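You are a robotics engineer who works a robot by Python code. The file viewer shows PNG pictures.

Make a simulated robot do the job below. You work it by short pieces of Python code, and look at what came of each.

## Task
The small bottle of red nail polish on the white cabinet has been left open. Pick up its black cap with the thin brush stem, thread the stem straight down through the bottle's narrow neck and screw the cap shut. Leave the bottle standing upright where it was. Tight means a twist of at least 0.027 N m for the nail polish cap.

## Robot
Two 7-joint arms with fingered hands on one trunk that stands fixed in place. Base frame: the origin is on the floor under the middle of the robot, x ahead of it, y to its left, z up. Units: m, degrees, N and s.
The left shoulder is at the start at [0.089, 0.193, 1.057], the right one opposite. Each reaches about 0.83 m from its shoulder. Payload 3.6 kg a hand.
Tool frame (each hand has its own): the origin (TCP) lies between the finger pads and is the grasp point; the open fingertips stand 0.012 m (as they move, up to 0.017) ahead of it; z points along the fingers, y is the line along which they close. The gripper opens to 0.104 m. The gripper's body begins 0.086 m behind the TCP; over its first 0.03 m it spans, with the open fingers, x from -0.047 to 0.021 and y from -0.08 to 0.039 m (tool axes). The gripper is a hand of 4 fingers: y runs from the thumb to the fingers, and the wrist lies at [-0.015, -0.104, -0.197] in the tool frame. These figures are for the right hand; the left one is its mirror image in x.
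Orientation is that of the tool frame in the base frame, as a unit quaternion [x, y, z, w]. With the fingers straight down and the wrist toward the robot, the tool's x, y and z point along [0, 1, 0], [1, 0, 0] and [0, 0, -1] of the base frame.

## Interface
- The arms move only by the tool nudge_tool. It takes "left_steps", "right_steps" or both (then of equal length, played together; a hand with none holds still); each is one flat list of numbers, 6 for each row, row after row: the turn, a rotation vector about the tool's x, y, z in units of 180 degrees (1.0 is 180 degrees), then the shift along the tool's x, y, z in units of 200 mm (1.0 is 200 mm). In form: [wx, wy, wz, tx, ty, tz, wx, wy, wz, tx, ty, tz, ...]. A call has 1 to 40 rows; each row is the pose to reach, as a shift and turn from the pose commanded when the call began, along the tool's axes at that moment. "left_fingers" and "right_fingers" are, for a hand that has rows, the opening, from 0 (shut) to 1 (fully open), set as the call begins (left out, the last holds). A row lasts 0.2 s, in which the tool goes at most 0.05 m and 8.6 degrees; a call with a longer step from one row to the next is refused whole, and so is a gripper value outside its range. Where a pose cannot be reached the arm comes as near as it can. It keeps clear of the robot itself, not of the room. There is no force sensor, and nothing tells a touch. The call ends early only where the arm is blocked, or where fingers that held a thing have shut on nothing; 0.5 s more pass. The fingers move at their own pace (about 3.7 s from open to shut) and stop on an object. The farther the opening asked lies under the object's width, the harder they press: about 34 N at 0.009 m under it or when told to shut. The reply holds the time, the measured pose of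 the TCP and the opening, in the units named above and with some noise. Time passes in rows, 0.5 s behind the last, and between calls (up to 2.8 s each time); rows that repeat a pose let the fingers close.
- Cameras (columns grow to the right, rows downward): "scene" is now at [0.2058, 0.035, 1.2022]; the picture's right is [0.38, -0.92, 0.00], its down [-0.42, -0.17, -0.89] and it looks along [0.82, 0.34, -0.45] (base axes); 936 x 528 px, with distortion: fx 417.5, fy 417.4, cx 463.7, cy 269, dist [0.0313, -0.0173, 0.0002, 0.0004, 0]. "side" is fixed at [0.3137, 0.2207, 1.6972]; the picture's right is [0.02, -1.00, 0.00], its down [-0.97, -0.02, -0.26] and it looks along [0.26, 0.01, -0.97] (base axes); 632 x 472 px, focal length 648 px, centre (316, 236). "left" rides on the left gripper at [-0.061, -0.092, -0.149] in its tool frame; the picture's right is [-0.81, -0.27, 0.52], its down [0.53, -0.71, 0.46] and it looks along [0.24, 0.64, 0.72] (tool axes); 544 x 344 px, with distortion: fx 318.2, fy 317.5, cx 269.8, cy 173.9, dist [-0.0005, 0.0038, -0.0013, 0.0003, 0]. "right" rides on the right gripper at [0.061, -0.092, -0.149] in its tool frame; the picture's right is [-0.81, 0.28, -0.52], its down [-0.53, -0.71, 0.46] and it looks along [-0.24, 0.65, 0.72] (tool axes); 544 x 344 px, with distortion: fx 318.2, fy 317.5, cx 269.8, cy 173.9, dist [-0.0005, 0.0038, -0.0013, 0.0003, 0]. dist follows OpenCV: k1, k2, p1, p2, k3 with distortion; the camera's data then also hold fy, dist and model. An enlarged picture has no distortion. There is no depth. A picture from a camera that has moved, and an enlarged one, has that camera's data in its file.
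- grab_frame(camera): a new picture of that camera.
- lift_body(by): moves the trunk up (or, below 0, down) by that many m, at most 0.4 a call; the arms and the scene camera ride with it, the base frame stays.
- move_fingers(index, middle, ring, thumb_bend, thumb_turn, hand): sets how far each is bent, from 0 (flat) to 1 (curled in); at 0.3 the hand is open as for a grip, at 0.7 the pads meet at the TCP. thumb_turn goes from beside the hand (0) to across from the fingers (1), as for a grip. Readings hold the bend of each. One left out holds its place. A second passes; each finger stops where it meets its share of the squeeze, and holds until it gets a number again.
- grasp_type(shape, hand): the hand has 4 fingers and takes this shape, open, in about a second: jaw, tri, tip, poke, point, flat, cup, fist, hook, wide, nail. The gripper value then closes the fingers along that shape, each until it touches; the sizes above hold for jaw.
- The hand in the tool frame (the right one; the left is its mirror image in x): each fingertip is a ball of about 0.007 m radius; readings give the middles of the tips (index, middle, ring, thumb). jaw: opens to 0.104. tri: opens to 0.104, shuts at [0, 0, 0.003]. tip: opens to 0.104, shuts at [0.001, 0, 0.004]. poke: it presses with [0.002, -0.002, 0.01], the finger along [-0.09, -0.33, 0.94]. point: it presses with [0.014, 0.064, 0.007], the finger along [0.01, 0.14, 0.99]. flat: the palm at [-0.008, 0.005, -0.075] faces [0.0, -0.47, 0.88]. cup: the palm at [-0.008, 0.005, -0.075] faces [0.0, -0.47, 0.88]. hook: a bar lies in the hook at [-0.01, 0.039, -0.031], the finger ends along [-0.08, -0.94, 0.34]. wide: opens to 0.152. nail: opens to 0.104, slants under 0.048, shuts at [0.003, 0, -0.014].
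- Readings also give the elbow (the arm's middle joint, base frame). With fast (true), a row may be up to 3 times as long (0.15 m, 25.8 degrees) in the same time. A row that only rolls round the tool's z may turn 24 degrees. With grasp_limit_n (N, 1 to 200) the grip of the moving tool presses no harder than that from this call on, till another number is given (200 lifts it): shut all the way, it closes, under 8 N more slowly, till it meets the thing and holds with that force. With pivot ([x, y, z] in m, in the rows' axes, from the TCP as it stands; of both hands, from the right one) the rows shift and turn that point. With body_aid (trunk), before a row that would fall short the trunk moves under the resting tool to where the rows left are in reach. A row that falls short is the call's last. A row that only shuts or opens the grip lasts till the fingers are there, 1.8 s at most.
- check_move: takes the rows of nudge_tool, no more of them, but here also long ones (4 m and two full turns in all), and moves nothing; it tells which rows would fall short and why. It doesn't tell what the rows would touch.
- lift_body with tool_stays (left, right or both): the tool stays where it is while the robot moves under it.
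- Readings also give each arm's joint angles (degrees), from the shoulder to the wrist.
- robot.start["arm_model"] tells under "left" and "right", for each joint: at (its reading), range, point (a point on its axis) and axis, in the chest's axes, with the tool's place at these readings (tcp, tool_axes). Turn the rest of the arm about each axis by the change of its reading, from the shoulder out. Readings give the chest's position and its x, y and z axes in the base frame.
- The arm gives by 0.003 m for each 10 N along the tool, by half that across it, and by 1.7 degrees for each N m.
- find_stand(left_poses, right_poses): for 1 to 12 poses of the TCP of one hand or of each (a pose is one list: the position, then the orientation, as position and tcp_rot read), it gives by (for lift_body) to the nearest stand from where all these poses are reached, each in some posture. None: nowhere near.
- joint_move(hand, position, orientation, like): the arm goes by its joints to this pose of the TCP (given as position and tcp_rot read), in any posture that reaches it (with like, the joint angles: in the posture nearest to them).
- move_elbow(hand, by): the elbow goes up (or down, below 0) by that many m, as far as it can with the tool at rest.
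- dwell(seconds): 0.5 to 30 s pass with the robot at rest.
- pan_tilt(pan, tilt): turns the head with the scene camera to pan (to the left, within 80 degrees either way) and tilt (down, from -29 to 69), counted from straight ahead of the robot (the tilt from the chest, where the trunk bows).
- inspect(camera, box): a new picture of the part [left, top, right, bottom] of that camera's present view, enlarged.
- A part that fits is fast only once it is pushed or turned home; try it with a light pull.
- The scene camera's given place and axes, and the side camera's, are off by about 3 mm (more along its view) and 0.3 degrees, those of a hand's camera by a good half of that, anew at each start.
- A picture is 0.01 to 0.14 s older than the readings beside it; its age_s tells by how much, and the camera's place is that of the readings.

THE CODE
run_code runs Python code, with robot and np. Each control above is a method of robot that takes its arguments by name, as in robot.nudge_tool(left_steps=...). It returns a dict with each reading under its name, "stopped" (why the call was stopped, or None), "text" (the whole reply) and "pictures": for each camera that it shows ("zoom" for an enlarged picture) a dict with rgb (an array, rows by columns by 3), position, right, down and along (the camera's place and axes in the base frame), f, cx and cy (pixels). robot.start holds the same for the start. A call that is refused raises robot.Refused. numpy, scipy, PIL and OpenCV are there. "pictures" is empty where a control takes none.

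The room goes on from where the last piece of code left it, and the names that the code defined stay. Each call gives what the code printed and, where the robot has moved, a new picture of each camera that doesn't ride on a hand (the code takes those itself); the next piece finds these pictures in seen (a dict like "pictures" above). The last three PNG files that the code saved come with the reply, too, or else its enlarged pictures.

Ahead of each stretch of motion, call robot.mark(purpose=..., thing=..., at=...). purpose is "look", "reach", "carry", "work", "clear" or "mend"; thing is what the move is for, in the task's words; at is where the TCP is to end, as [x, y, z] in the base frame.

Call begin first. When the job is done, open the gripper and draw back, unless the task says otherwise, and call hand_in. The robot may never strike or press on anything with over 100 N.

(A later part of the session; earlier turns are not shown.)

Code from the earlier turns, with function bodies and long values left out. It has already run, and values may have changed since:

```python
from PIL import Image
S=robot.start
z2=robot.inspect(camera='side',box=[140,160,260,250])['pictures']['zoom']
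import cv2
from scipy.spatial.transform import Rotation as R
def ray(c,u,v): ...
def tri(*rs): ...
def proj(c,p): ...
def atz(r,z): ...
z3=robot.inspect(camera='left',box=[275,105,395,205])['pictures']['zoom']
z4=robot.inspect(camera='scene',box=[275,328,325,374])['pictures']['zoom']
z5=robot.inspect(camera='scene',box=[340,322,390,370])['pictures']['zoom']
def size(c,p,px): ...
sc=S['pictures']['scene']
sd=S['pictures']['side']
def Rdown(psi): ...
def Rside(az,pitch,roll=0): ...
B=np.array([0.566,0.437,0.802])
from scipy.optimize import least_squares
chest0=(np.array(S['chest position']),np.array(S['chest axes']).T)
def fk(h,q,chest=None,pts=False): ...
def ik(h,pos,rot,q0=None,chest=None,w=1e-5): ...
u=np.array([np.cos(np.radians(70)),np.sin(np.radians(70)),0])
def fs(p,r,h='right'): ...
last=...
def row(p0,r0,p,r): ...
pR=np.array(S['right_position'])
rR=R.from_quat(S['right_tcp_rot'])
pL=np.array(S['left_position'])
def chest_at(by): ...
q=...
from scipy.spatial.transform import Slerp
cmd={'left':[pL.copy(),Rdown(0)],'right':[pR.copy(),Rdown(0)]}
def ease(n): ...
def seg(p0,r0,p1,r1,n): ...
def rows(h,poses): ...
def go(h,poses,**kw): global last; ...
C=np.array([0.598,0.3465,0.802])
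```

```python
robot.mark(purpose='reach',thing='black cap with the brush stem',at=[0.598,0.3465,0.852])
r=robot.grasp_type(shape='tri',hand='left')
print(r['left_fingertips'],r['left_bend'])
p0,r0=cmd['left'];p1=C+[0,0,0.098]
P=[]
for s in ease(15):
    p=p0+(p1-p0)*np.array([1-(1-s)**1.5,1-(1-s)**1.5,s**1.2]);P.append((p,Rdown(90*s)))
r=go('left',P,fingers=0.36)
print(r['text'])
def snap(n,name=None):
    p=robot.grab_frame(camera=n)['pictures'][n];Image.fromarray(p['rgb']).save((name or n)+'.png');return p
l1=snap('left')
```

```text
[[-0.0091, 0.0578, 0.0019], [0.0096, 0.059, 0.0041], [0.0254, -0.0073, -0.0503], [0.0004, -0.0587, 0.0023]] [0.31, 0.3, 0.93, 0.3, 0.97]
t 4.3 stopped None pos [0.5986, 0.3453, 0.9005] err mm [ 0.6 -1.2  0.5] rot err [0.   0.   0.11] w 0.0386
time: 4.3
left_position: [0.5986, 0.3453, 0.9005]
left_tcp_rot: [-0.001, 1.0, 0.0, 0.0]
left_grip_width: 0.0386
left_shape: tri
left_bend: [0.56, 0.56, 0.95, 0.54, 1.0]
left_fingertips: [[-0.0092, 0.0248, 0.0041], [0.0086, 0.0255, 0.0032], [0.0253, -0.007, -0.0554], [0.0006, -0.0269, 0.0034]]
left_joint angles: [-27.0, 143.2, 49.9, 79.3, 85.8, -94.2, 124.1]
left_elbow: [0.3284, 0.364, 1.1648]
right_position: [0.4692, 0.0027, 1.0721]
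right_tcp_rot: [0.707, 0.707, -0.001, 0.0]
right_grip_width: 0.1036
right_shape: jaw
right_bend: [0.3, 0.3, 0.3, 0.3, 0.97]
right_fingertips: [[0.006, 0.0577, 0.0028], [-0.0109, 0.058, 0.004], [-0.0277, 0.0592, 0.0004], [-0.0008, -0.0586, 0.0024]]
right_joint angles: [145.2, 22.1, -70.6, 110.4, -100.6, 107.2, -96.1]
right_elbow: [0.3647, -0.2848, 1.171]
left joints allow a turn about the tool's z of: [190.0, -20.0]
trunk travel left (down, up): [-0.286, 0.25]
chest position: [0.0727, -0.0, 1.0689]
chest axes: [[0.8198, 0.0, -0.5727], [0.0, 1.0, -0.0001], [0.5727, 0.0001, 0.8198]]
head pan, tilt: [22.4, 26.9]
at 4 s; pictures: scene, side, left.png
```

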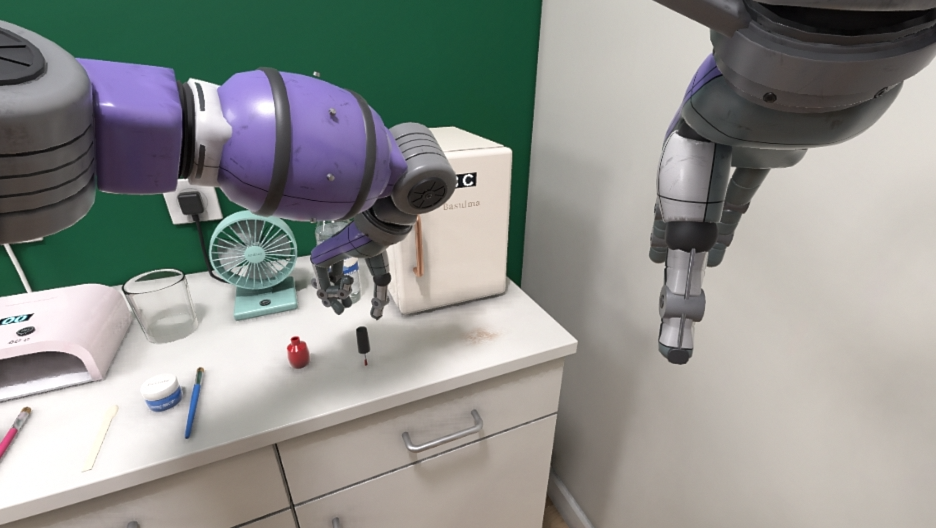

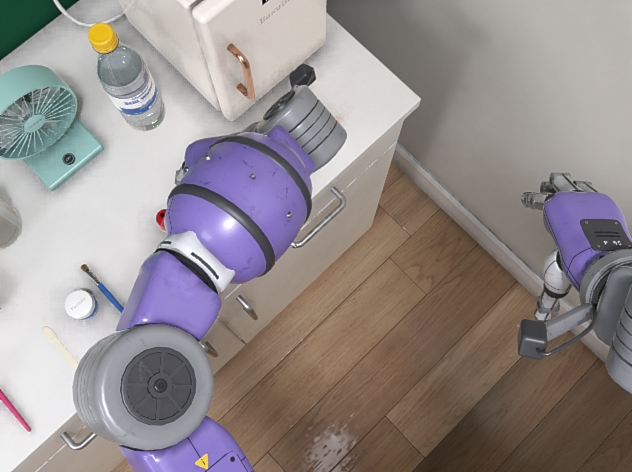

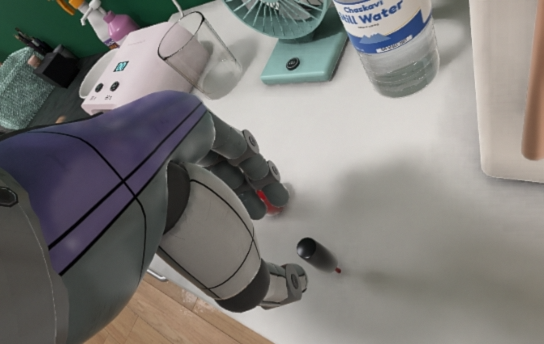

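```python
def zoom(n,box):
    return robot.inspect(camera=n,box=[int(round(b)) for b in box])['pictures']['zoom']
def tips(r,h='left'):
    return np.array(r[h+'_position'])+R.from_quat(r[h+'_tcp_rot']).apply(np.array(r[h+'_fingertips']))
def show(c,name,balls=(),pts=(),k=1,lines=()):
    im=cv2.resize(c['rgb'],None,fx=k,fy=k,interpolation=cv2.INTER_CUBIC).copy()
    for p in balls:
        uv=proj(c,p)*k;rad=0.007*c['f']*k/((p-c['position'])@c['along'])
        cv2.circle(im,tuple(int(round(x)) for x in uv),int(rad),(0,255,0),1)
    for p in pts:
        uv=proj(c,p)*k;cv2.drawMarker(im,tuple(int(round(x)) for x in uv),(0,255,255),cv2.MARKER_CROSS,8,1)
    for L in lines:
        uv=np.array([proj(c,p)*k-0.5 for p in L]);cv2.polylines(im,[np.round(uv*16).astype(np.int32)],False,(0,255,0),1,cv2.LINE_AA,4)
    Image.fromarray(im).save(name+'.png')
a1=zoom('left',[230,180,360,310]);a2=zoom('scene',[300,270,410,372])
T=tips(last)[[0,1,3]]
show(a1,'a1',T,[C,C+[0,0,.0627]],k=2);show(a2,'a2',T,[C,C+[0,0,.0627]])
print({a:b for a,b in a1.items() if a!='rgb'})
```

```text
{'position': array([0.6601, 0.2536, 1.049 ]), 'right': array([ 0.81  , -0.2755, -0.5178]), 'down': array([-0.5325, -0.7155, -0.4522]), 'along': array([-0.2459,  0.642 , -0.7263]), 'f': 843.0, 'cx': 205.3, 'cy': -16.4, 'age_s': 0.051}
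at 4 s; pictures: a1.png, a2.png
```

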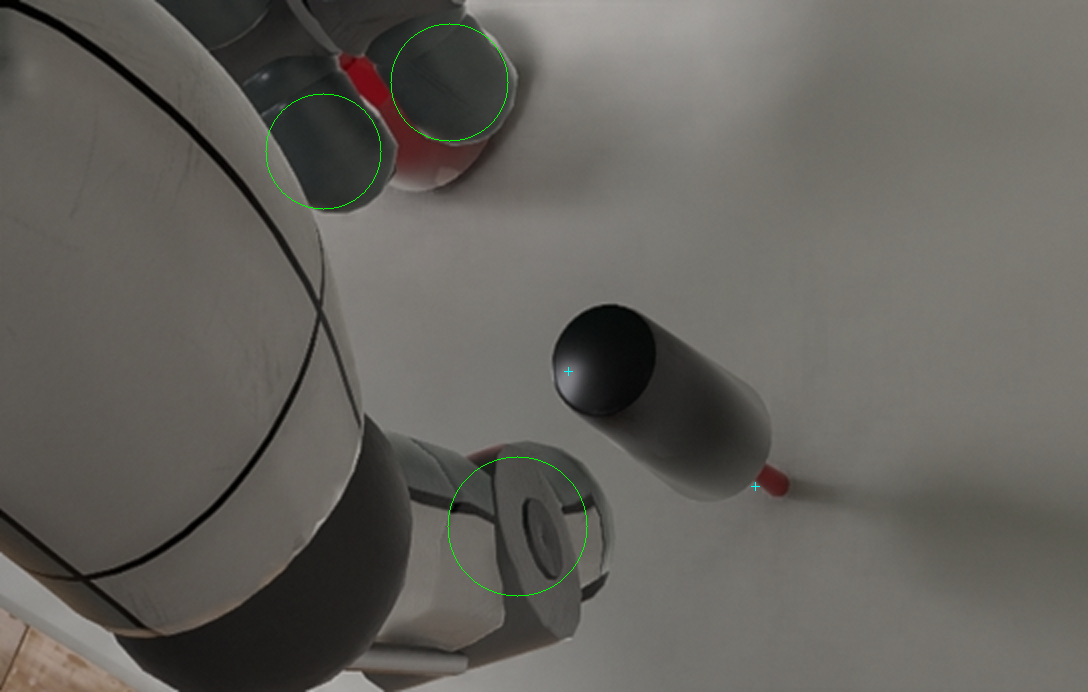

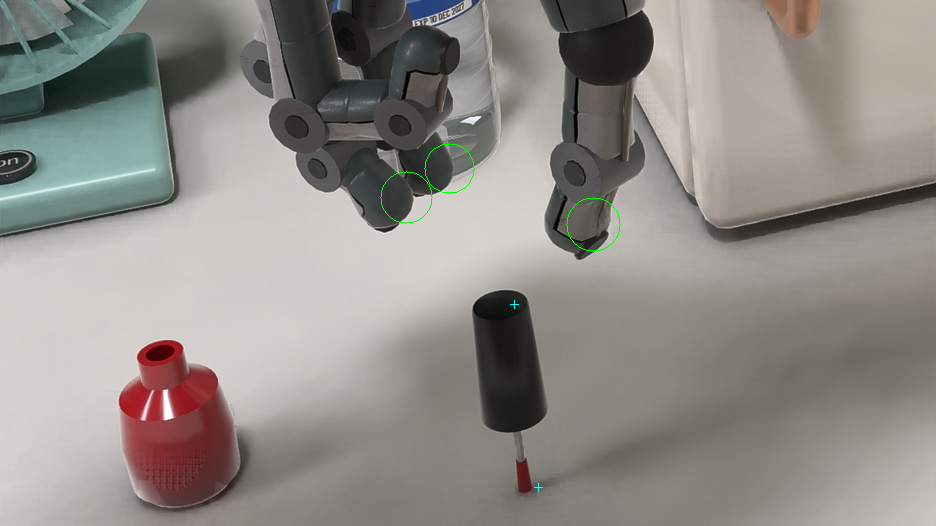

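```python
def corr(c,e):
    M=np.c_[c['right'],c['down'],c['along']];U,_,Vt=np.linalg.svd(M);M=U@Vt
    M2=M@R.from_rotvec(e[3:6]).as_matrix();d=dict(c)
    d['position']=np.array(c['position'])+M@e[:3];d['right'],d['down'],d['along']=M2.T;return d
T1=tips(last)
OB=[('scene',z4,'neck',412,119.5,.0002),('side',z2,'neck',121.5,288.5,.0003),('left',z3,'neck',165,249.5,.001),
('scene',z5,'top',430,77,.0002),('side',z2,'top',462,155,.0003),('left',z3,'top',310.7,43,.001),('left',a1,'top',302.3,180.2,.0005),
('scene',z5,'tip',484,470,.0002),('side',z2,'tip',495,232,.0003),('left',z3,'tip',363,128.5,.001),('left',a1,'tip',389,242.3,.0005),
('scene',a2,T1[0],427,168,.001),('scene',a2,T1[1],385,199,.001),('scene',a2,T1[3],572,222,.001),
('left',a1,T1[0],227.5,42.5,.001),('left',a1,T1[1],167,75.5,.001),
('scene',sc,'btn',265.3,302.3,.001),('side',sd,'btn',68.5,159,.001),('left',l1,'btn',292.5,64,.001)]
names=['neck','top','tip','btn']
def ba():
    def f(x):
        E={'scene':x[:6],'side':x[6:12],'left':x[12:18]};Pt=dict(zip(names,x[18:].reshape(-1,3)));res=[]
        for cn,c,pt,uu,vv,sg in OB:
            p=Pt[pt] if isinstance(pt,str) else pt;cc=corr(c,E[cn]);dep=(p-cc['position'])@cc['along']
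            res+=list((proj(cc,p)-[uu,vv])*dep/c['f']/sg)
        s=np.array([.003,.003,.005,.005,.005,.005])
        res+=list(E['scene']/s)+list(E['side']/s)+list(E['left']/(0.55*s))
        res+=list((Pt['top']-Pt['tip'])[:2]/0.0002)
        return np.array(res)
    x0=np.r_[np.zeros(18),B+[0,0,.045],C+[0,0,.063],C,[.654,.589,.822]]
    s=least_squares(f,x0,x_scale=0.001);cov=np.linalg.inv(s.jac.T@s.jac)
    return s.x,np.sqrt(np.diag(cov)),s.fun
x,sg,res=ba();print(x[:18].reshape(3,6));print(x[18:].reshape(-1,3));print(sg[18:].reshape(-1,3));print(res.round(1))
E={'scene':x[:6],'side':x[6:12],'left':x[12:18]}
```

```text
[[ 0.0013  0.0001  0.0056 -0.0017  0.0051  0.0025]
 [ 0.0013  0.0013 -0.0007 -0.     -0.0018 -0.0022]
 [-0.001  -0.0001 -0.0013  0.0005 -0.0008 -0.0008]]
[[0.5681 0.437  0.8442]
 [0.6006 0.3465 0.8628]
 [0.6005 0.3463 0.7997]
 [0.6579 0.5881 0.8176]]
[[0.0007 0.0007 0.0009]
 [0.0005 0.0005 0.0007]
 [0.0005 0.0005 0.0009]
 [0.001  0.0016 0.0017]]
[ 0.3 -0.1 -0.3  0.4 -0.2  0.1  0.1 -0.1  1.2  0.4  0.1 -0.1 -1.   0.8 -0.4  0.2 -0.8 -0.8 -0.3  0.3  1.  -0.7  0.1 -0.1 -0.4 -0.5  0.2  0.4  0.4
 -0.3 -0.2  0.   0.3  0.2 -0.1  0.2 -0.1 -0.3  0.4  0.   1.1 -0.3  1.   0.5  0.4  0.4 -0.1 -0.  -0.4 -0.4 -0.6 -0.1 -0.5  0.2 -0.3 -0.3  0.6  1. ]
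at 4 s; pictures: none, as the robot has not moved
```

```python
Cc=np.array([0.6006,0.3464,0.7997]);N=np.array([0.5681,0.437,0.8442])
off=np.array([0.0006,-0.0010,0.0004])
tgt=np.array([0.6006,0.3459,0.8505])
robot.mark(purpose='reach',thing='black cap with the brush stem',at=list(map(float,tgt)))
r=go('left',seg(*cmd['left'],tgt-off,Rdown(90),6),fingers=0.235)
print(r['left_fingertips'])
b1=zoom('left',[205,160,345,290]);b2=zoom('scene',[320,300,405,372])
T=tips(last)[[0,1,3]]
show(corr(b1,E['left']),'a1',T,[Cc,Cc+[0,0,.0631]],k=2);show(corr(b2,E['scene']),'a2',T,[Cc,Cc+[0,0,.0631]])
print(T-Cc)
```

```text
t 5.8 stopped None pos [0.6009, 0.347, 0.8498] err mm [ 0.9  0.1 -0.3] rot err [0. 0. 0.] w 0.0229
[[-0.0075, 0.0193, 0.0044], [0.0092, 0.0192, 0.0038], [0.0253, -0.007, -0.0554], [0.0, -0.0197, 0.003]]
[[ 0.0078  0.0199  0.0457]
 [-0.0089  0.0198  0.0463]
 [ 0.0003 -0.0191  0.0471]]
at 6 s; pictures: scene, side, a1.png, a2.png
```

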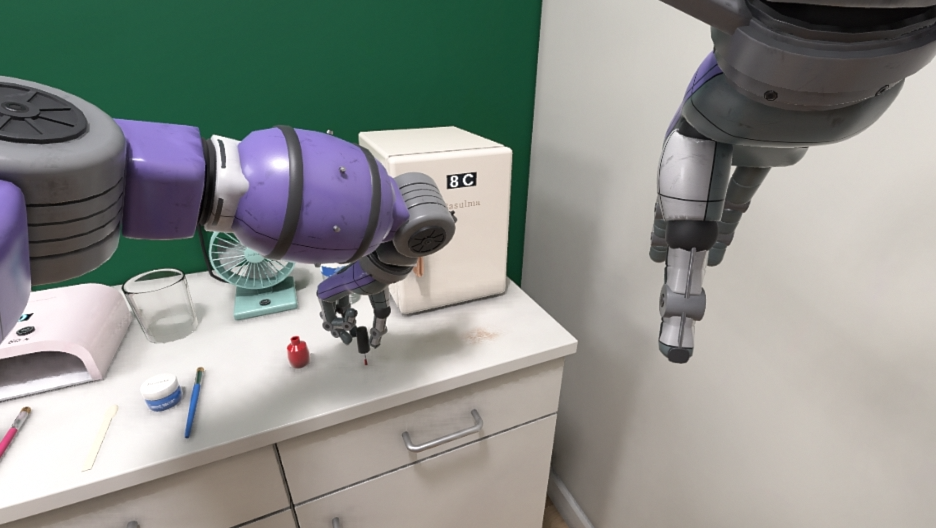

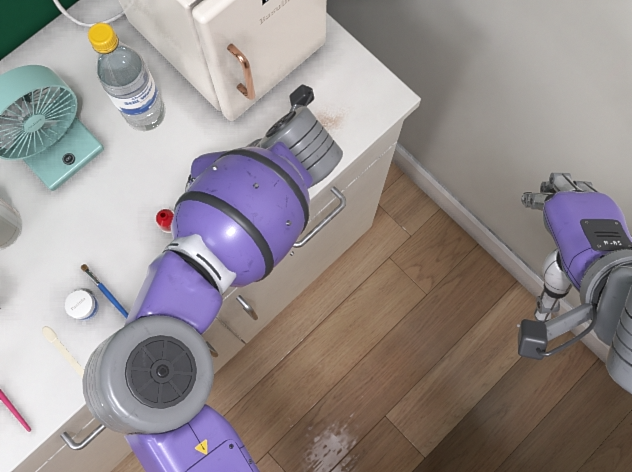

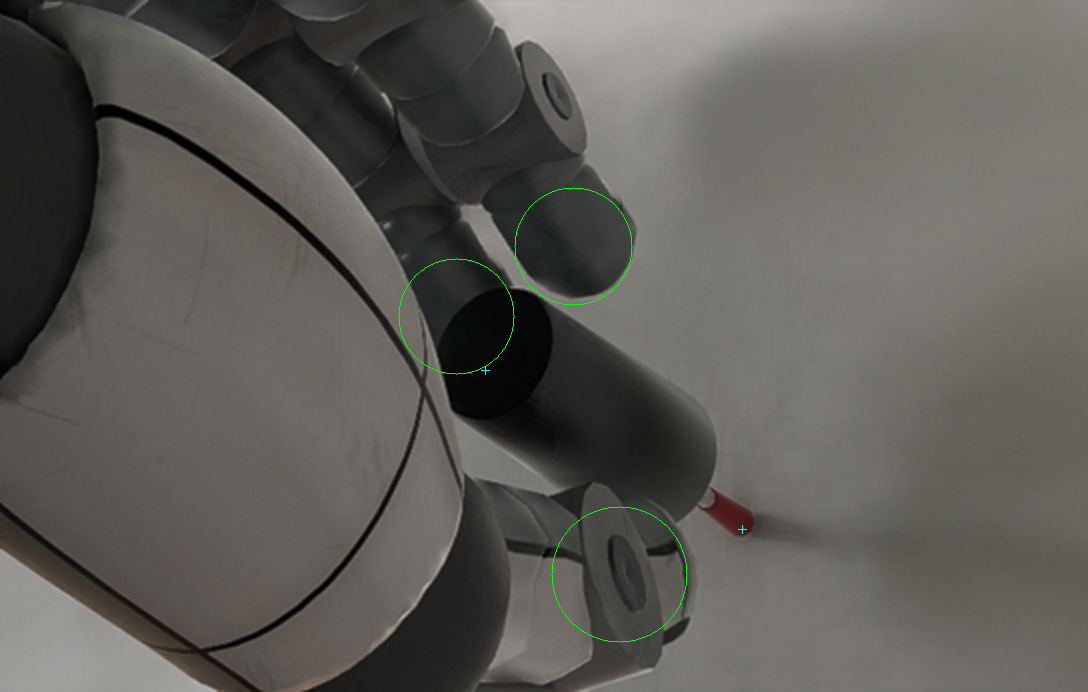

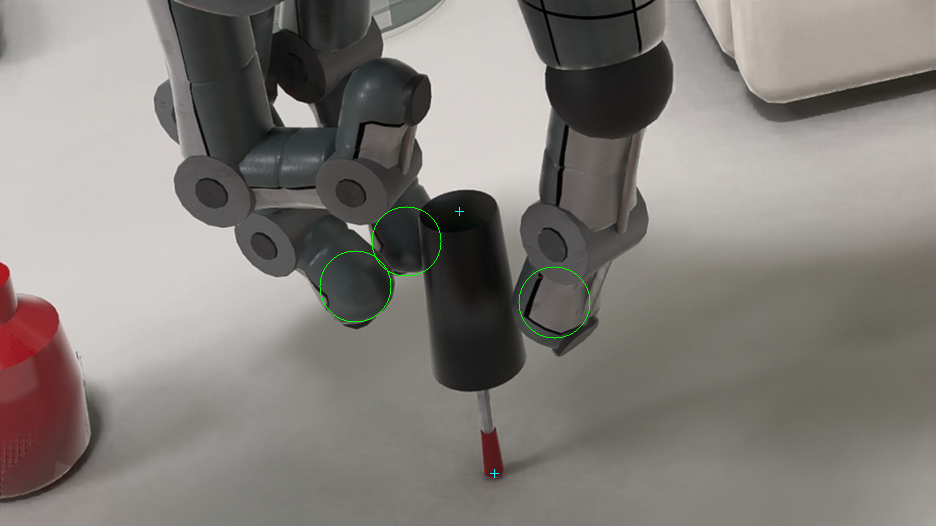

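```python
r=go('left',[tuple(cmd['left'])],fingers=0.0,grasp_limit_n=10)
print(r['text'])
b1=zoom('left',[205,160,345,290]);b2=zoom('scene',[320,300,405,372])
T=tips(last)[[0,1,3]]
show(corr(b1,E['left']),'a1',T,[Cc,Cc+[0,0,.0631]],k=2);show(corr(b2,E['scene']),'a2',T,[Cc,Cc+[0,0,.0631]])
print(T-Cc)
```

```text
t 7.3 stopped None pos [0.601, 0.3469, 0.8501] err mm [ 1.  0. -0.] rot err [-0.11 -0.11  0.  ] w 0.0097
time: 7.3
left_position: [0.601, 0.3469, 0.8501]
left_tcp_rot: [0.0, 1.0, -0.001, 0.001]
left_grip_width: 0.0097
left_shape: tri
left_bend: [0.65, 0.67, 0.99, 0.67, 1.0]
left_fingertips: [[-0.0091, 0.0122, 0.0039], [0.0098, 0.0124, 0.0038], [0.0245, -0.0068, -0.0604], [-0.0002, -0.0108, 0.0033]]
left_joint angles: [-34.1, 142.1, 52.6, 79.3, 81.2, -92.0, 126.9]
left_elbow: [0.3377, 0.3652, 1.1336]
right_position: [0.4691, 0.0026, 1.0723]
right_tcp_rot: [0.707, 0.707, -0.001, 0.0]
right_grip_width: 0.1036
right_shape: jaw
right_bend: [0.3, 0.3, 0.3, 0.3, 0.97]
right_fingertips: [[0.006, 0.0577, 0.0028], [-0.0109, 0.058, 0.004], [-0.0277, 0.0592, 0.0004], [-0.0008, -0.0586, 0.0024]]
right_joint angles: [145.3, 22.1, -70.5, 110.3, -100.5, 107.2, -96.1]
right_elbow: [0.3647, -0.2848, 1.171]
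left joints allow a turn about the tool's z of: [190.0, -30.0]
trunk travel left (down, up): [-0.286, 0.25]
chest position: [0.0727, -0.0001, 1.0683]
chest axes: [[0.8195, 0.0, -0.5731], [0.0, 1.0, 0.0], [0.5731, 0.0, 0.8195]]
head pan, tilt: [22.4, 26.9]
[[ 0.0095  0.0127  0.0465]
 [-0.0094  0.0129  0.0466]
 [ 0.0006 -0.0103  0.0471]]
at 7 s; pictures: scene, side, a1.png, a2.png
```

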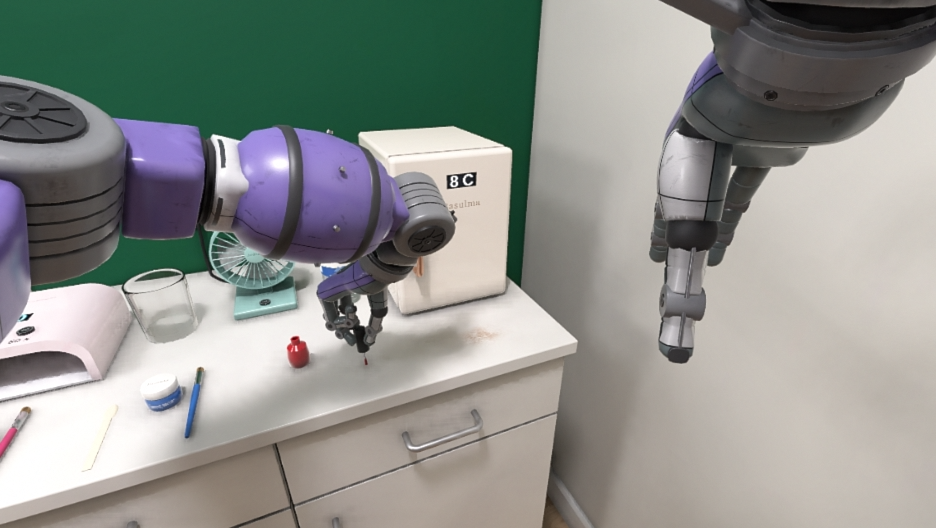

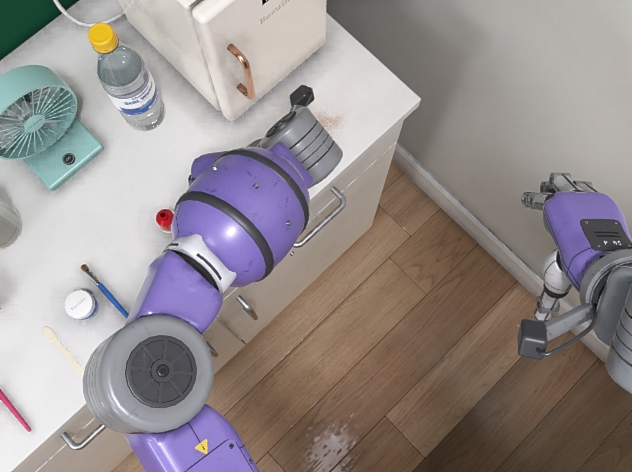

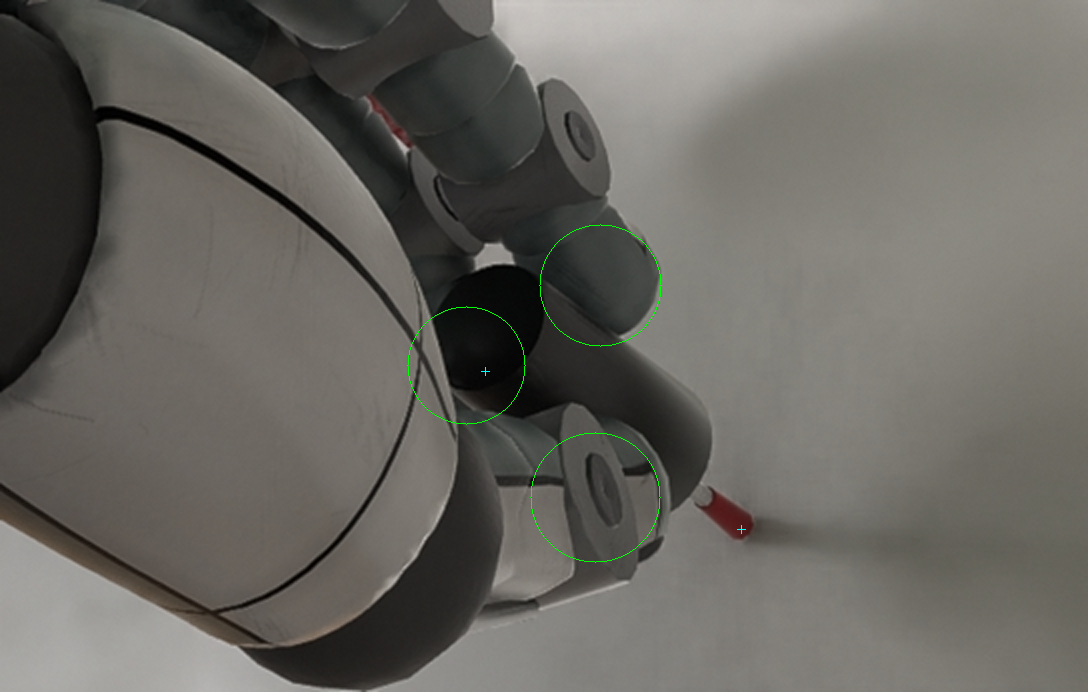

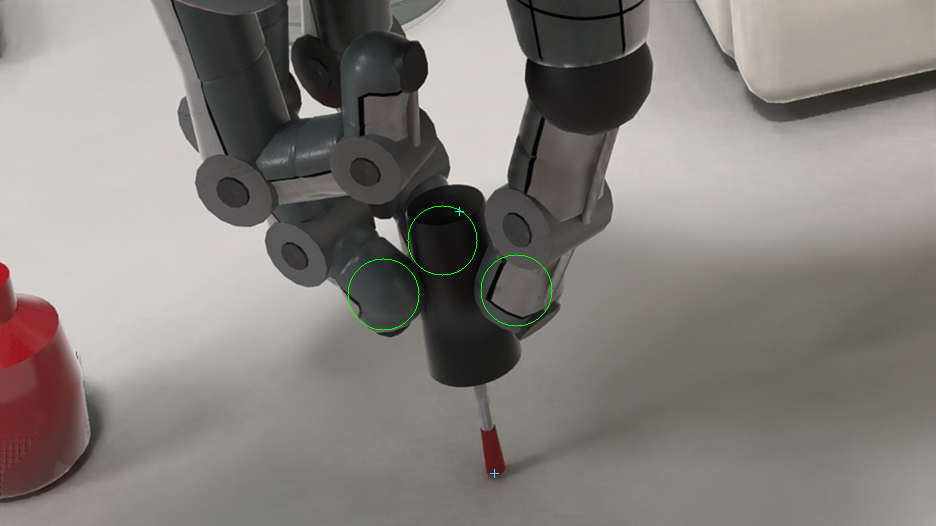

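```python
cl=corr(b1,E['left']);cs=corr(b2,E['scene'])
t0_,e0=tri(ray(cl,495/2,353/2),ray(cs,459.5,211));b0_,e1=tri(ray(cl,744/2,523/2),ray(cs,493.5,472.5))
t1_,e2=tri(ray(cl,488/2,327/2),ray(cs,446,205.5));b1_,e3=tri(ray(cl,741/2,527/2),ray(cs,495,470))
print(t0_,b0_,t1_,b1_,e0,e1,e2,e3)
ax=(t1_-t0_)-(b1_-b0_)+np.array([0,0,.0631]);ax/=np.linalg.norm(ax);print(ax,np.degrees(np.arccos(ax[2])))
tcp=np.array([0.6010,0.3467,0.8501])
tip_t=Rdown(90).inv().apply(b1_-tcp);ax_t=Rdown(90).inv().apply(-ax);print(tip_t,ax_t)
def align(ax_t):
    v=np.cross(ax_t,[0,0,1.]);return R.from_rotvec(v/np.linalg.norm(v)*np.arcsin(np.linalg.norm(v)))
A=align(ax_t)
def pose_for(tip,psi):
    r=Rdown(psi)*A;return (np.array(tip)-r.apply(tip_t)-off,r)
off=np.array([0.0009,-0.0002,0.0])
P=[pose_for(Cc+[0,0,.055],90),pose_for(N+[0,0,.008],90),pose_for(N-[0,0,.03],90)]+[pose_for(N-[0,0,.03],a) for a in (45,0,-45,-70,-80,-90)]
print(robot.check_move(left_steps=rows('left',P))['text'])
```

```text
[0.602  0.3478 0.8618] [0.6011 0.3471 0.7992] [0.6022 0.3509 0.862 ] [0.6008 0.3464 0.8002] [0.00041893178640594345, 0.00041893178640581595] [8.069558095435577e-05, 8.069558095428054e-05] [0.0003694699138063952, 0.0003694699138064486] [3.991426598621849e-05, 3.991426598614151e-05]
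[0.0085 0.0616 0.9981] 3.5658123056681106
[ 0.0002 -0.0003  0.0499] [ 0.0085 -0.0616  0.9981]
left hand would fall short: row 9 (row 9: the arm is stretched; short by 0.002 m and 6.0 degrees; the last pose is in reach with the trunk moved by -0.1 m; with body_aid the robot looks for a place from which the rows are in reach)
left fingertips at the last pose, as now bent (base frame): [[0.56, 0.427, 0.861], [0.578, 0.427, 0.861], [0.594, 0.45, 0.924], [0.569, 0.45, 0.86]]
at 7 s; pictures: scene, side
```

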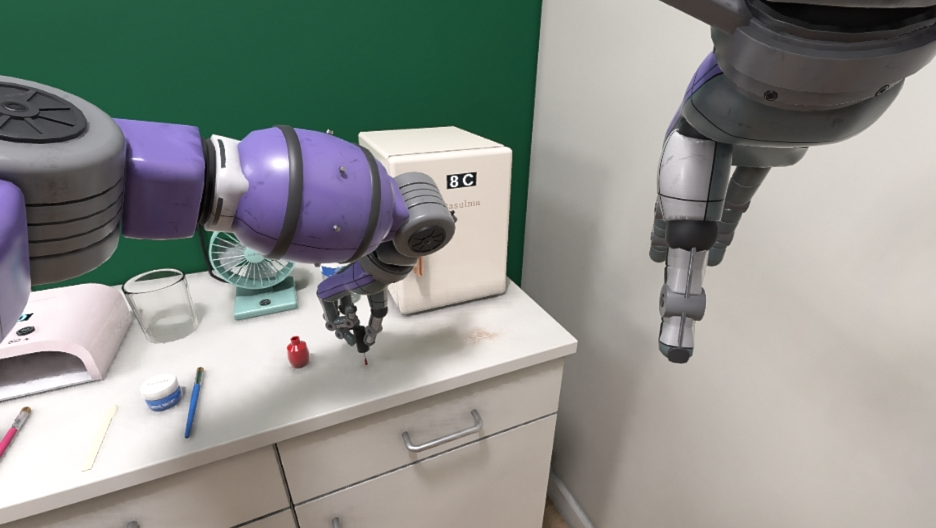

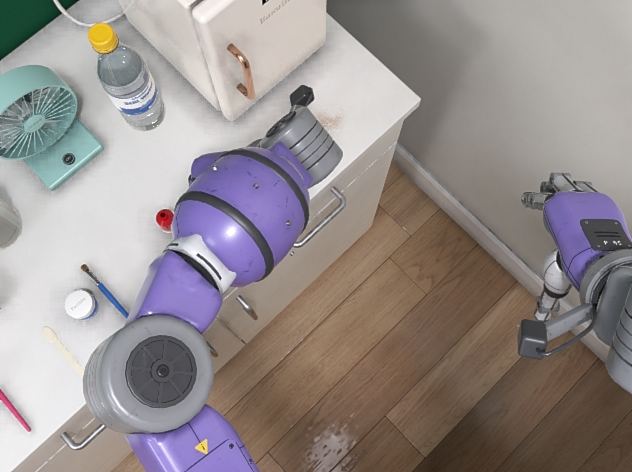

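```python
def bez(Q,s):
    Q=[np.array(q,float) for q in Q]
    while len(Q)>1: Q=[a*(1-s)+b*s for a,b in zip(Q[:-1],Q[1:])]
    return Q[0]
tip0=cmd['left'][0]+off+cmd['left'][1].apply(tip_t)
Q=[tip0,tip0+[0,0,.075],N+[0,0,.035],N+[0,0,.007]]
P=[]
for s in ease(12):
    rr=Rdown(90)*R.from_rotvec(A.as_rotvec()*s);P.append((bez(Q,s)-rr.apply(tip_t)-off,rr))
robot.mark(purpose='carry',thing='black cap with the brush stem',at=list(map(float,pose_for(N-[0,0,.035],90)[0])))
r=go('left',P)
print(r['left_fingertips'],r['left_joint angles'])
c1=zoom('left',[240,185,355,290]);c2=zoom('scene',[255,285,335,372])
tp=np.array(r['left_position'])+R.from_quat(r['left_tcp_rot']).apply(tip_t)
show(corr(c1,E['left']),'a1',[],[N,tp,tp+[0,0,.0631]],k=2);show(corr(c2,E['scene']),'a2',[],[N,tp,tp+[0,0,.0631]])
```

```text
t 10.2 stopped None pos [0.5686, 0.4348, 0.9007] err mm [ 1.7  0.4 -0.3] rot err [-0.32  0.26 -0.11] w 0.0082
[[-0.0091, 0.0122, 0.0039], [0.0095, 0.0109, 0.0036], [0.0241, -0.0046, -0.0662], [-0.0002, -0.0108, 0.0033]] [-23.6, 130.7, 47.5, 85.2, 76.0, -94.0, 119.1]
at 10 s; pictures: scene, side, a1.png, a2.png
```

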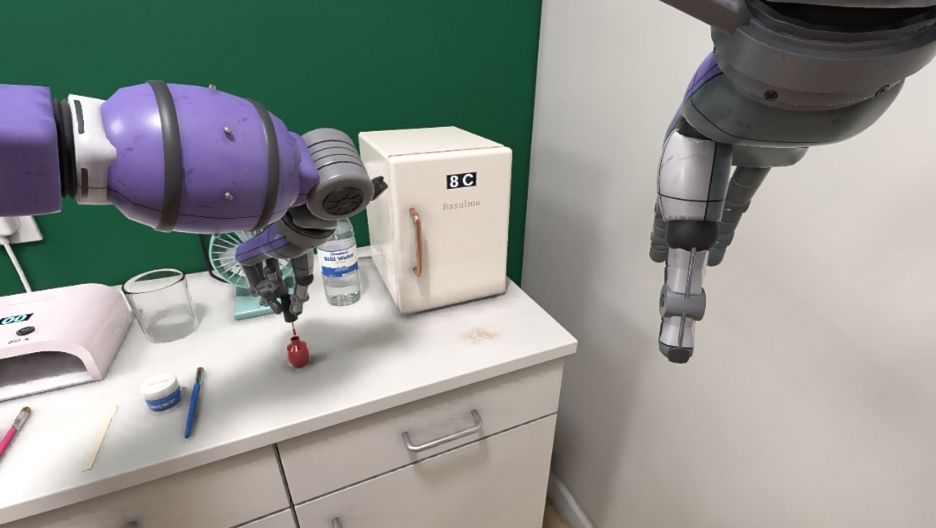

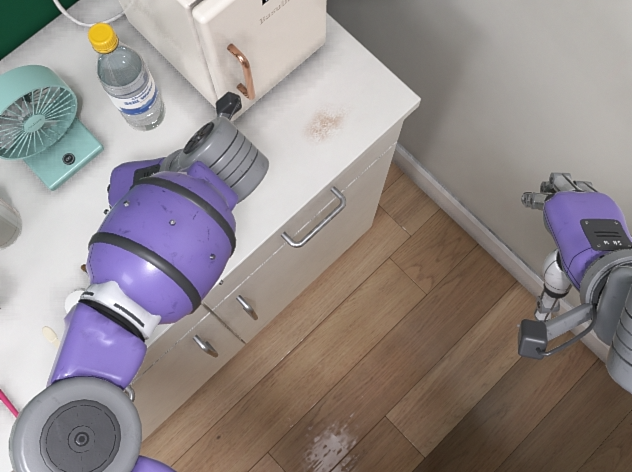

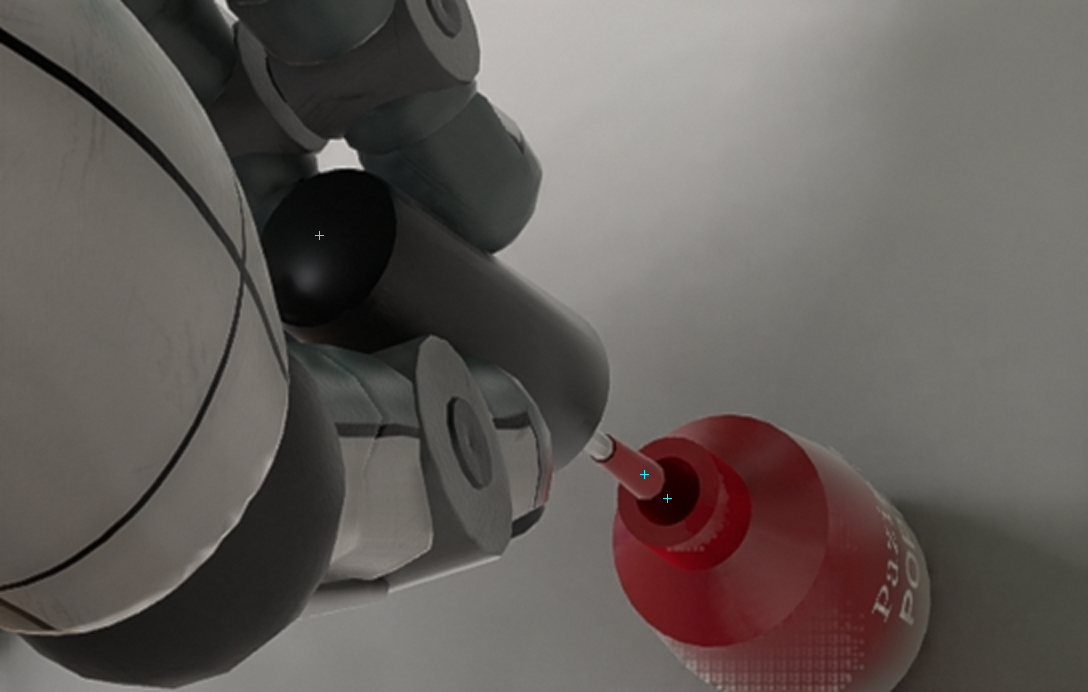

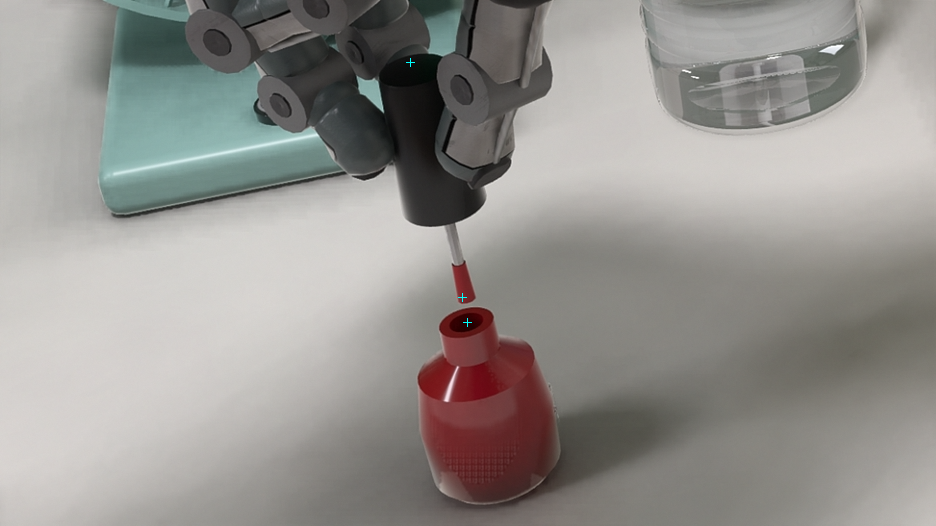

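```python
cl=corr(c1,E['left']);cs=corr(c2,E['scene'])
n_,e0=tri(ray(cl,667.5/2,491/2),ray(cs,466.5,322.5))
b_,e1=tri(ray(cl,648.5/2,483/2),ray(cs,466,297.5))
t_,e2=tri(ray(cl,328/2,247/2),ray(cs,412,71))
print(n_,b_,t_,e0,e1,e2);print('tip-neck',(b_-n_)*1000,'top-neck',(t_-n_)*1000)
d1=zoom('left',[300,240,350,285]);d2=zoom('scene',[272,312,318,350])
```

```text
[0.5684 0.4378 0.8437] [0.5688 0.4362 0.8508] [0.5684 0.437  0.9121] [0.0002500430881622778, 0.0002500430881621513] [4.950311641180325e-05, 4.95031164118662e-05] [0.00013534944890128148, 0.00013534944890138394]
tip-neck [ 0.337  -1.5749  7.1813] top-neck [-0.061  -0.7685 68.4364]
at 10 s; pictures: 217_zoom.png, 218_zoom.png
```

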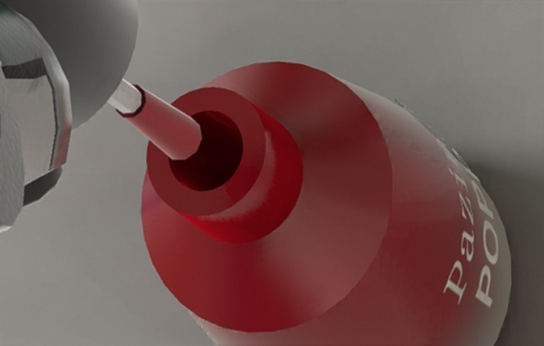

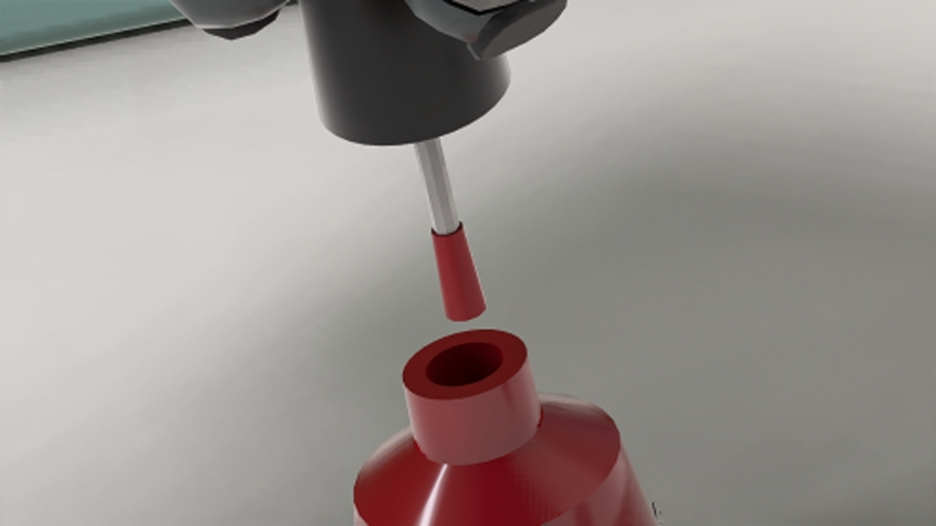

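```python
from scipy.ndimage import map_coordinates,gaussian_filter
cl=corr(d1,E['left']);cs=corr(d2,E['scene'])
n2,e0=tri(ray(cl,206,151),ray(cs,465,364.5));b2_,e1=tri(ray(cl,184,139.5),ray(cs,466,310.5));print(n2,(b2_-n2)*1000,e0,e1)
def frame(a):
    a=a/np.linalg.norm(a);e1=np.cross([0,1,0],a);e1/=np.linalg.norm(e1);return e1,np.cross(a,e1),a
def outline(c,tip,a,secs):
    # secs: (h0,r0,h1,r1,arc at bottom,arc at top)
    e1,e2,a=frame(a);Ls=[]
    q=c['position']-tip;ph=np.arctan2(q@e2,q@e1);D=np.hypot(q@e1,q@e2);H=q@a
    for h0,r0,h1,r1,lo,hi in secs:
        rr=r0+(r1-r0)*(H-h0)/(h1-h0);al=np.arccos(np.clip(rr/D,-1,1))
        pt=lambda h,r,t: tip+a*h+r*(np.cos(t)*e1+np.sin(t)*e2)
        n=max(4,int((h1-h0)/0.001))
        for sg_ in (1,-1): Ls.append([pt(h0+(h1-h0)*s,r0+(r1-r0)*s,ph+sg_*al) for s in np.linspace(0,1,n)])
        if lo: Ls.append([pt(h0,r0,ph+t) for t in np.linspace(-al,al,lo)])
        if hi: Ls.append([pt(h1,r1,ph+t) for t in np.linspace(0,2*np.pi,hi)])
    return Ls
def capsecs(g): return [(g[0],g[1],g[2],g[3],20,30),(0,g[4],g[5],g[6],8,0)]
def edgefit(cams,model,x0,win=(0.0012,0.0007,0.0004,0.0003),thr=2.0):
    x=np.array(x0,float);ims=[gaussian_filter(np.sqrt(c['rgb'].astype(float)+4)*16,(0.8,0.8,0)) for c in cams]
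    def pr(x):
        return [[np.array([proj(c,p) for p in L]) for L in model(c,x,i)] for i,c in enumerate(cams)]
    for w in win:
        tg=[]
        for i,(c,im,Ls) in enumerate(zip(cams,ims,pr(x))):
            U=np.vstack(Ls);Tn=np.vstack([np.gradient(L,axis=0) for L in Ls]);Tn/=np.linalg.norm(Tn,axis=1)[:,None];Nn=Tn[:,::-1]*[1,-1]
            mpp=((model(c,x,i)[0][0]-c['position'])@c['along'])/c['f'];W=max(w/mpp,1.5);ts=np.arange(-W-.5,W+.51,0.25)
            XY=U[:,None]+ts[None,:,None]*Nn[:,None]-0.5
            V=np.stack([map_coordinates(im[...,k],[XY[...,1],XY[...,0]],order=3,mode='nearest') for k in range(3)],-1)
            G=np.linalg.norm(np.gradient(V,0.25,axis=1),axis=-1)/1.7;j=G.argmax(1);ok=(G.max(1)>thr)&(j>0)&(j<len(ts)-1)
            tg.append((U+ts[j][:,None]*Nn,Nn,ok,mpp))
        f=lambda x: np.concatenate([(((np.vstack(Ls)-t)*n).sum(1)*m*1000)[ok] for Ls,(t,n,ok,m) in zip(pr(x),tg)])
        s=least_squares(f,x,loss='cauchy',f_scale=w*300,x_scale=0.001,max_nfev=15);x=s.x
    print('fit n',len(s.fun),'median mm',np.median(abs(s.fun)).round(3));return x
cz=corr(z5,E['scene']);ca=corr(a1,E['left'])
m0=lambda c,x,i: outline(c,Cc+x[7+2*i]*c['right']+x[8+2*i]*c['down'],np.array([0,0,1.]),capsecs(x[:7]))
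xg=edgefit([cz,ca],m0,[.0275,.0087,.0631,.007,.0018,.0105,.0014,0,0,0,0]);print(xg*1000);G=xg[:7]
mc=lambda c,x,i: outline(c,x[:3],np.array([x[3],x[4],.06]),capsecs(G))
cams=[corr(c1,E['left']),corr(c2,E['scene'])]
xc=edgefit(cams,mc,np.r_[b_,0,0]);print((xc[:3]-n2)*1000,np.degrees(xc[3:]/.06))
show(cz,'a0',lines=m0(cz,xg,0));show(cams[0],'a1',k=2,lines=mc(cams[0],xc,0));show(cams[1],'a2',lines=mc(cams[1],xc,1))
```

```text
[0.5684 0.4378 0.8437] [ 0.4194 -1.4199  6.7942] [0.00018348017611592864, 0.000183480176115986] [0.0001029322506242527, 0.00010293225062420413]
Traceback (most recent call last):
  File "code19", line 38, in <module>
    xg=edgefit([cz,ca],m0,[.0275,.0087,.0631,.007,.0018,.0105,.0014,0,0,0,0]);print(xg*1000);G=xg[:7]
  File "code19", line 34, in edgefit
    s=least_squares(f,x,loss='cauchy',f_scale=w*300,x_scale=0.001,max_nfev=15);x=s.x
  File "code19", line 33, in <lambda>
    f=lambda x: np.concatenate([(((np.vstack(Ls)-t)*n).sum(1)*m*1000)[ok] for Ls,(t,n,ok,m) in zip(pr(x),tg)])
                                   ~~~~~~~~~~~~~^~
ValueError: operands could not be broadcast together with shapes (288,2) (148,2)
at 10 s; pictures: none, as the robot has not moved
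```

```python
def outline(c,tip,a,secs):
    e1,e2,a=frame(a);Ls=[]
    q=c['position']-tip;ph=np.arctan2(q@e2,q@e1);D=np.hypot(q@e1,q@e2);H=q@a
    for h0,r0,h1,r1,lo,hi,n in secs:
        rr=r0+(r1-r0)*(H-h0)/(h1-h0);al=np.arccos(np.clip(rr/D,-1,1))
        pt=lambda h,r,t: tip+a*h+r*(np.cos(t)*e1+np.sin(t)*e2)
        if n:
            for sg_ in (1,-1): Ls.append([pt(h0+(h1-h0)*s,r0+(r1-r0)*s,ph+sg_*al) for s in np.linspace(0,1,n)])
        if lo: Ls.append([pt(h0,r0,ph+t) for t in np.linspace(-al,al,lo)])
        if hi: Ls.append([pt(h1,r1,ph+t) for t in np.linspace(0,2*np.pi,hi)])
    return Ls
def capsecs(g): return [(g[0],g[1],g[2],g[3],20,30,25),(0,0.0018,0.011,0.0014,8,0,10)]
m0=lambda c,x,i: outline(c,Cc+x[4+2*i]*c['right']+x[5+2*i]*c['down'],np.array([0,0,1.]),capsecs(x[:4]))
xg=edgefit([cz,ca],m0,[.0275,.0087,.0631,.007,0,0,0,0]);print(xg*1000);G=xg[:4]
mc=lambda c,x,i: outline(c,x[:3]+(x[5]*c['right']+x[6]*c['down'])*0,np.array([x[3],x[4],.06]),capsecs(G))
mc=lambda c,x,i: outline(c,x[:3]+np.array([0,0,x[5]*(i==0)]),np.array([x[3],x[4],.06]),capsecs(G))
cams=[corr(c1,E['left']),corr(c2,E['scene'])]
xc=edgefit(cams,mc,np.r_[b_,0,0,0]);print((xc[:3]-n2)*1000,np.degrees(xc[3:5]/.06),xc[5])
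show(cz,'a0',lines=m0(cz,xg,0));show(cams[0],'a1',k=2,lines=mc(cams[0],xc,0));show(cams[1],'a2',lines=mc(cams[1],xc,1))
```

```text
fit n 205 median mm 0.065
[27.6109  8.954  63.1815  7.183  -0.0694  0.0512  0.3716 -0.4899]
fit n 160 median mm 0.087
[ 0.4671 -1.5357  6.6678] [-0.1869 -0.1887] 0.0003743849541624076
at 10 s; pictures: a0.png, a1.png, a2.png
```

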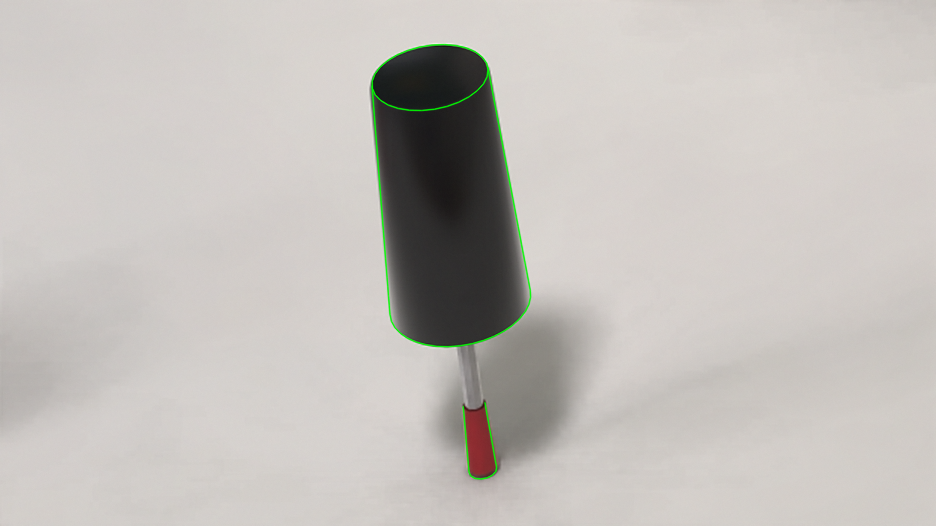

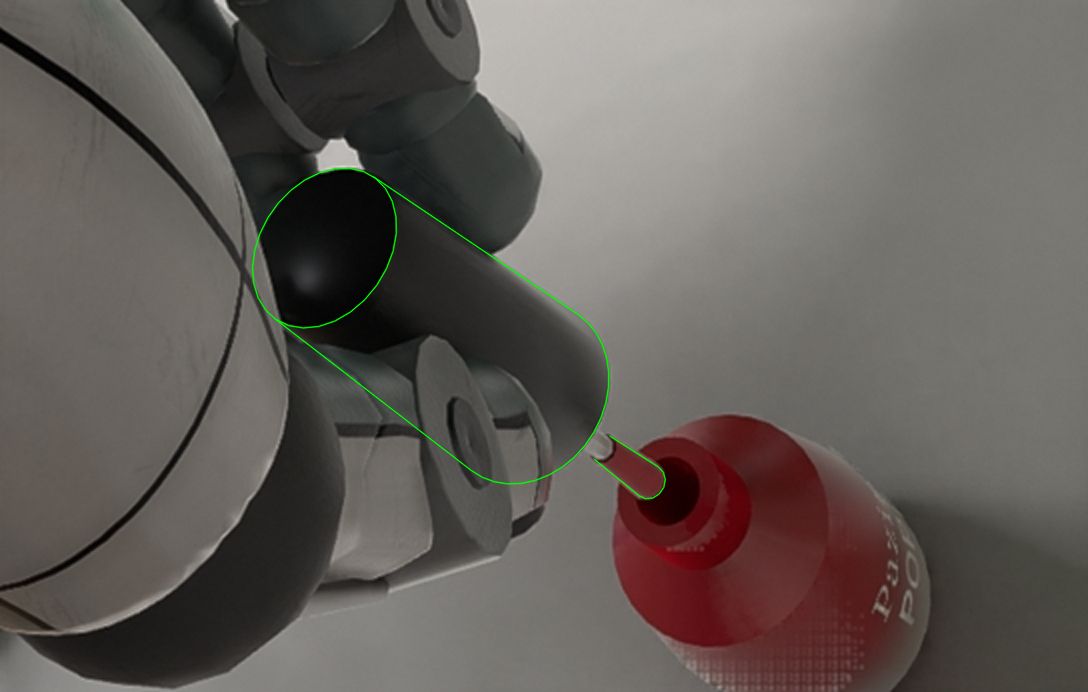

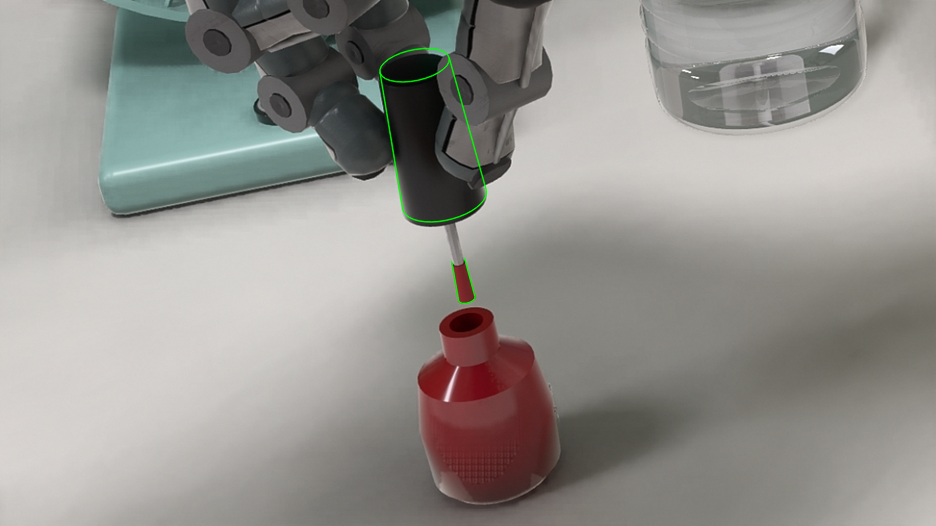

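```python
for c,uv in ((b1,(244,163.5)),(c1,(162,124)),(b1,(370.5,263.5)),(c1,(324.2,241.5))): print((uv[0]-c['cx'])/c['f'],(uv[1]-c['cy'])/c['f'])
for c in (c1,c2,b2): print({a:b for a,b in c.items() if a!='rgb'})
c3=zoom('scene',[262,290,322,345])
cs=corr(c3,E['scene'])
m1=lambda c,x,i: outline(c,b_+x[0]*c['right']+x[1]*c['down'],np.array([x[2],x[3],.06]),capsecs(G))
for c in (cams[1],cs):
    x1=edgefit([c],m1,[0,0,-.0015,-.0015],win=(.002,.0012,.0007,.0004));print(x1[:2]*1000,np.degrees(x1[2:]/.06))
show(cs,'a2',lines=m1(cs,x1,0))
Image.fromarray(c3['rgb']).save('a0.png')
r1=snap('right')
```

```text
-0.016725978647686858 0.15029655990510082
-0.018300277857621915 0.15397144773402316
0.1333333333333333 0.268920521945433
0.13710836447254957 0.26655169109897475
{'position': array([0.6279, 0.3342, 1.0447]), 'right': array([ 0.8144, -0.2448, -0.5261]), 'down': array([-0.5288, -0.6864, -0.4992]), 'along': array([-0.239 ,  0.6847, -0.6884]), 'f': 1043.7, 'cx': 181.1, 'cy': -36.7, 'age_s': 0.032}
{'position': array([0.2058, 0.0349, 1.2019]), 'right': array([ 0.3812, -0.9245,  0.    ]), 'down': array([-0.4183, -0.1725, -0.8918]), 'along': array([ 0.8244,  0.3399, -0.4525]), 'f': 2531.0, 'cx': 1485.1, 'cy': -96.4, 'age_s': 0.042}
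{'position': array([0.2058, 0.0349, 1.2019]), 'right': array([ 0.3812, -0.9245,  0.    ]), 'down': array([-0.4184, -0.1725, -0.8917]), 'along': array([ 0.8244,  0.3399, -0.4525]), 'f': 3052.7, 'cx': 1205.6, 'cy': -225.8, 'age_s': 0.032}
fit n 92 median mm 0.094
[0.4435 1.379 ] [-0.412   0.3417]
fit n 93 median mm 0.074
[0.3896 1.3253] [-0.5087  0.3243]
at 10 s; pictures: a2.png, a0.png, right.png
```

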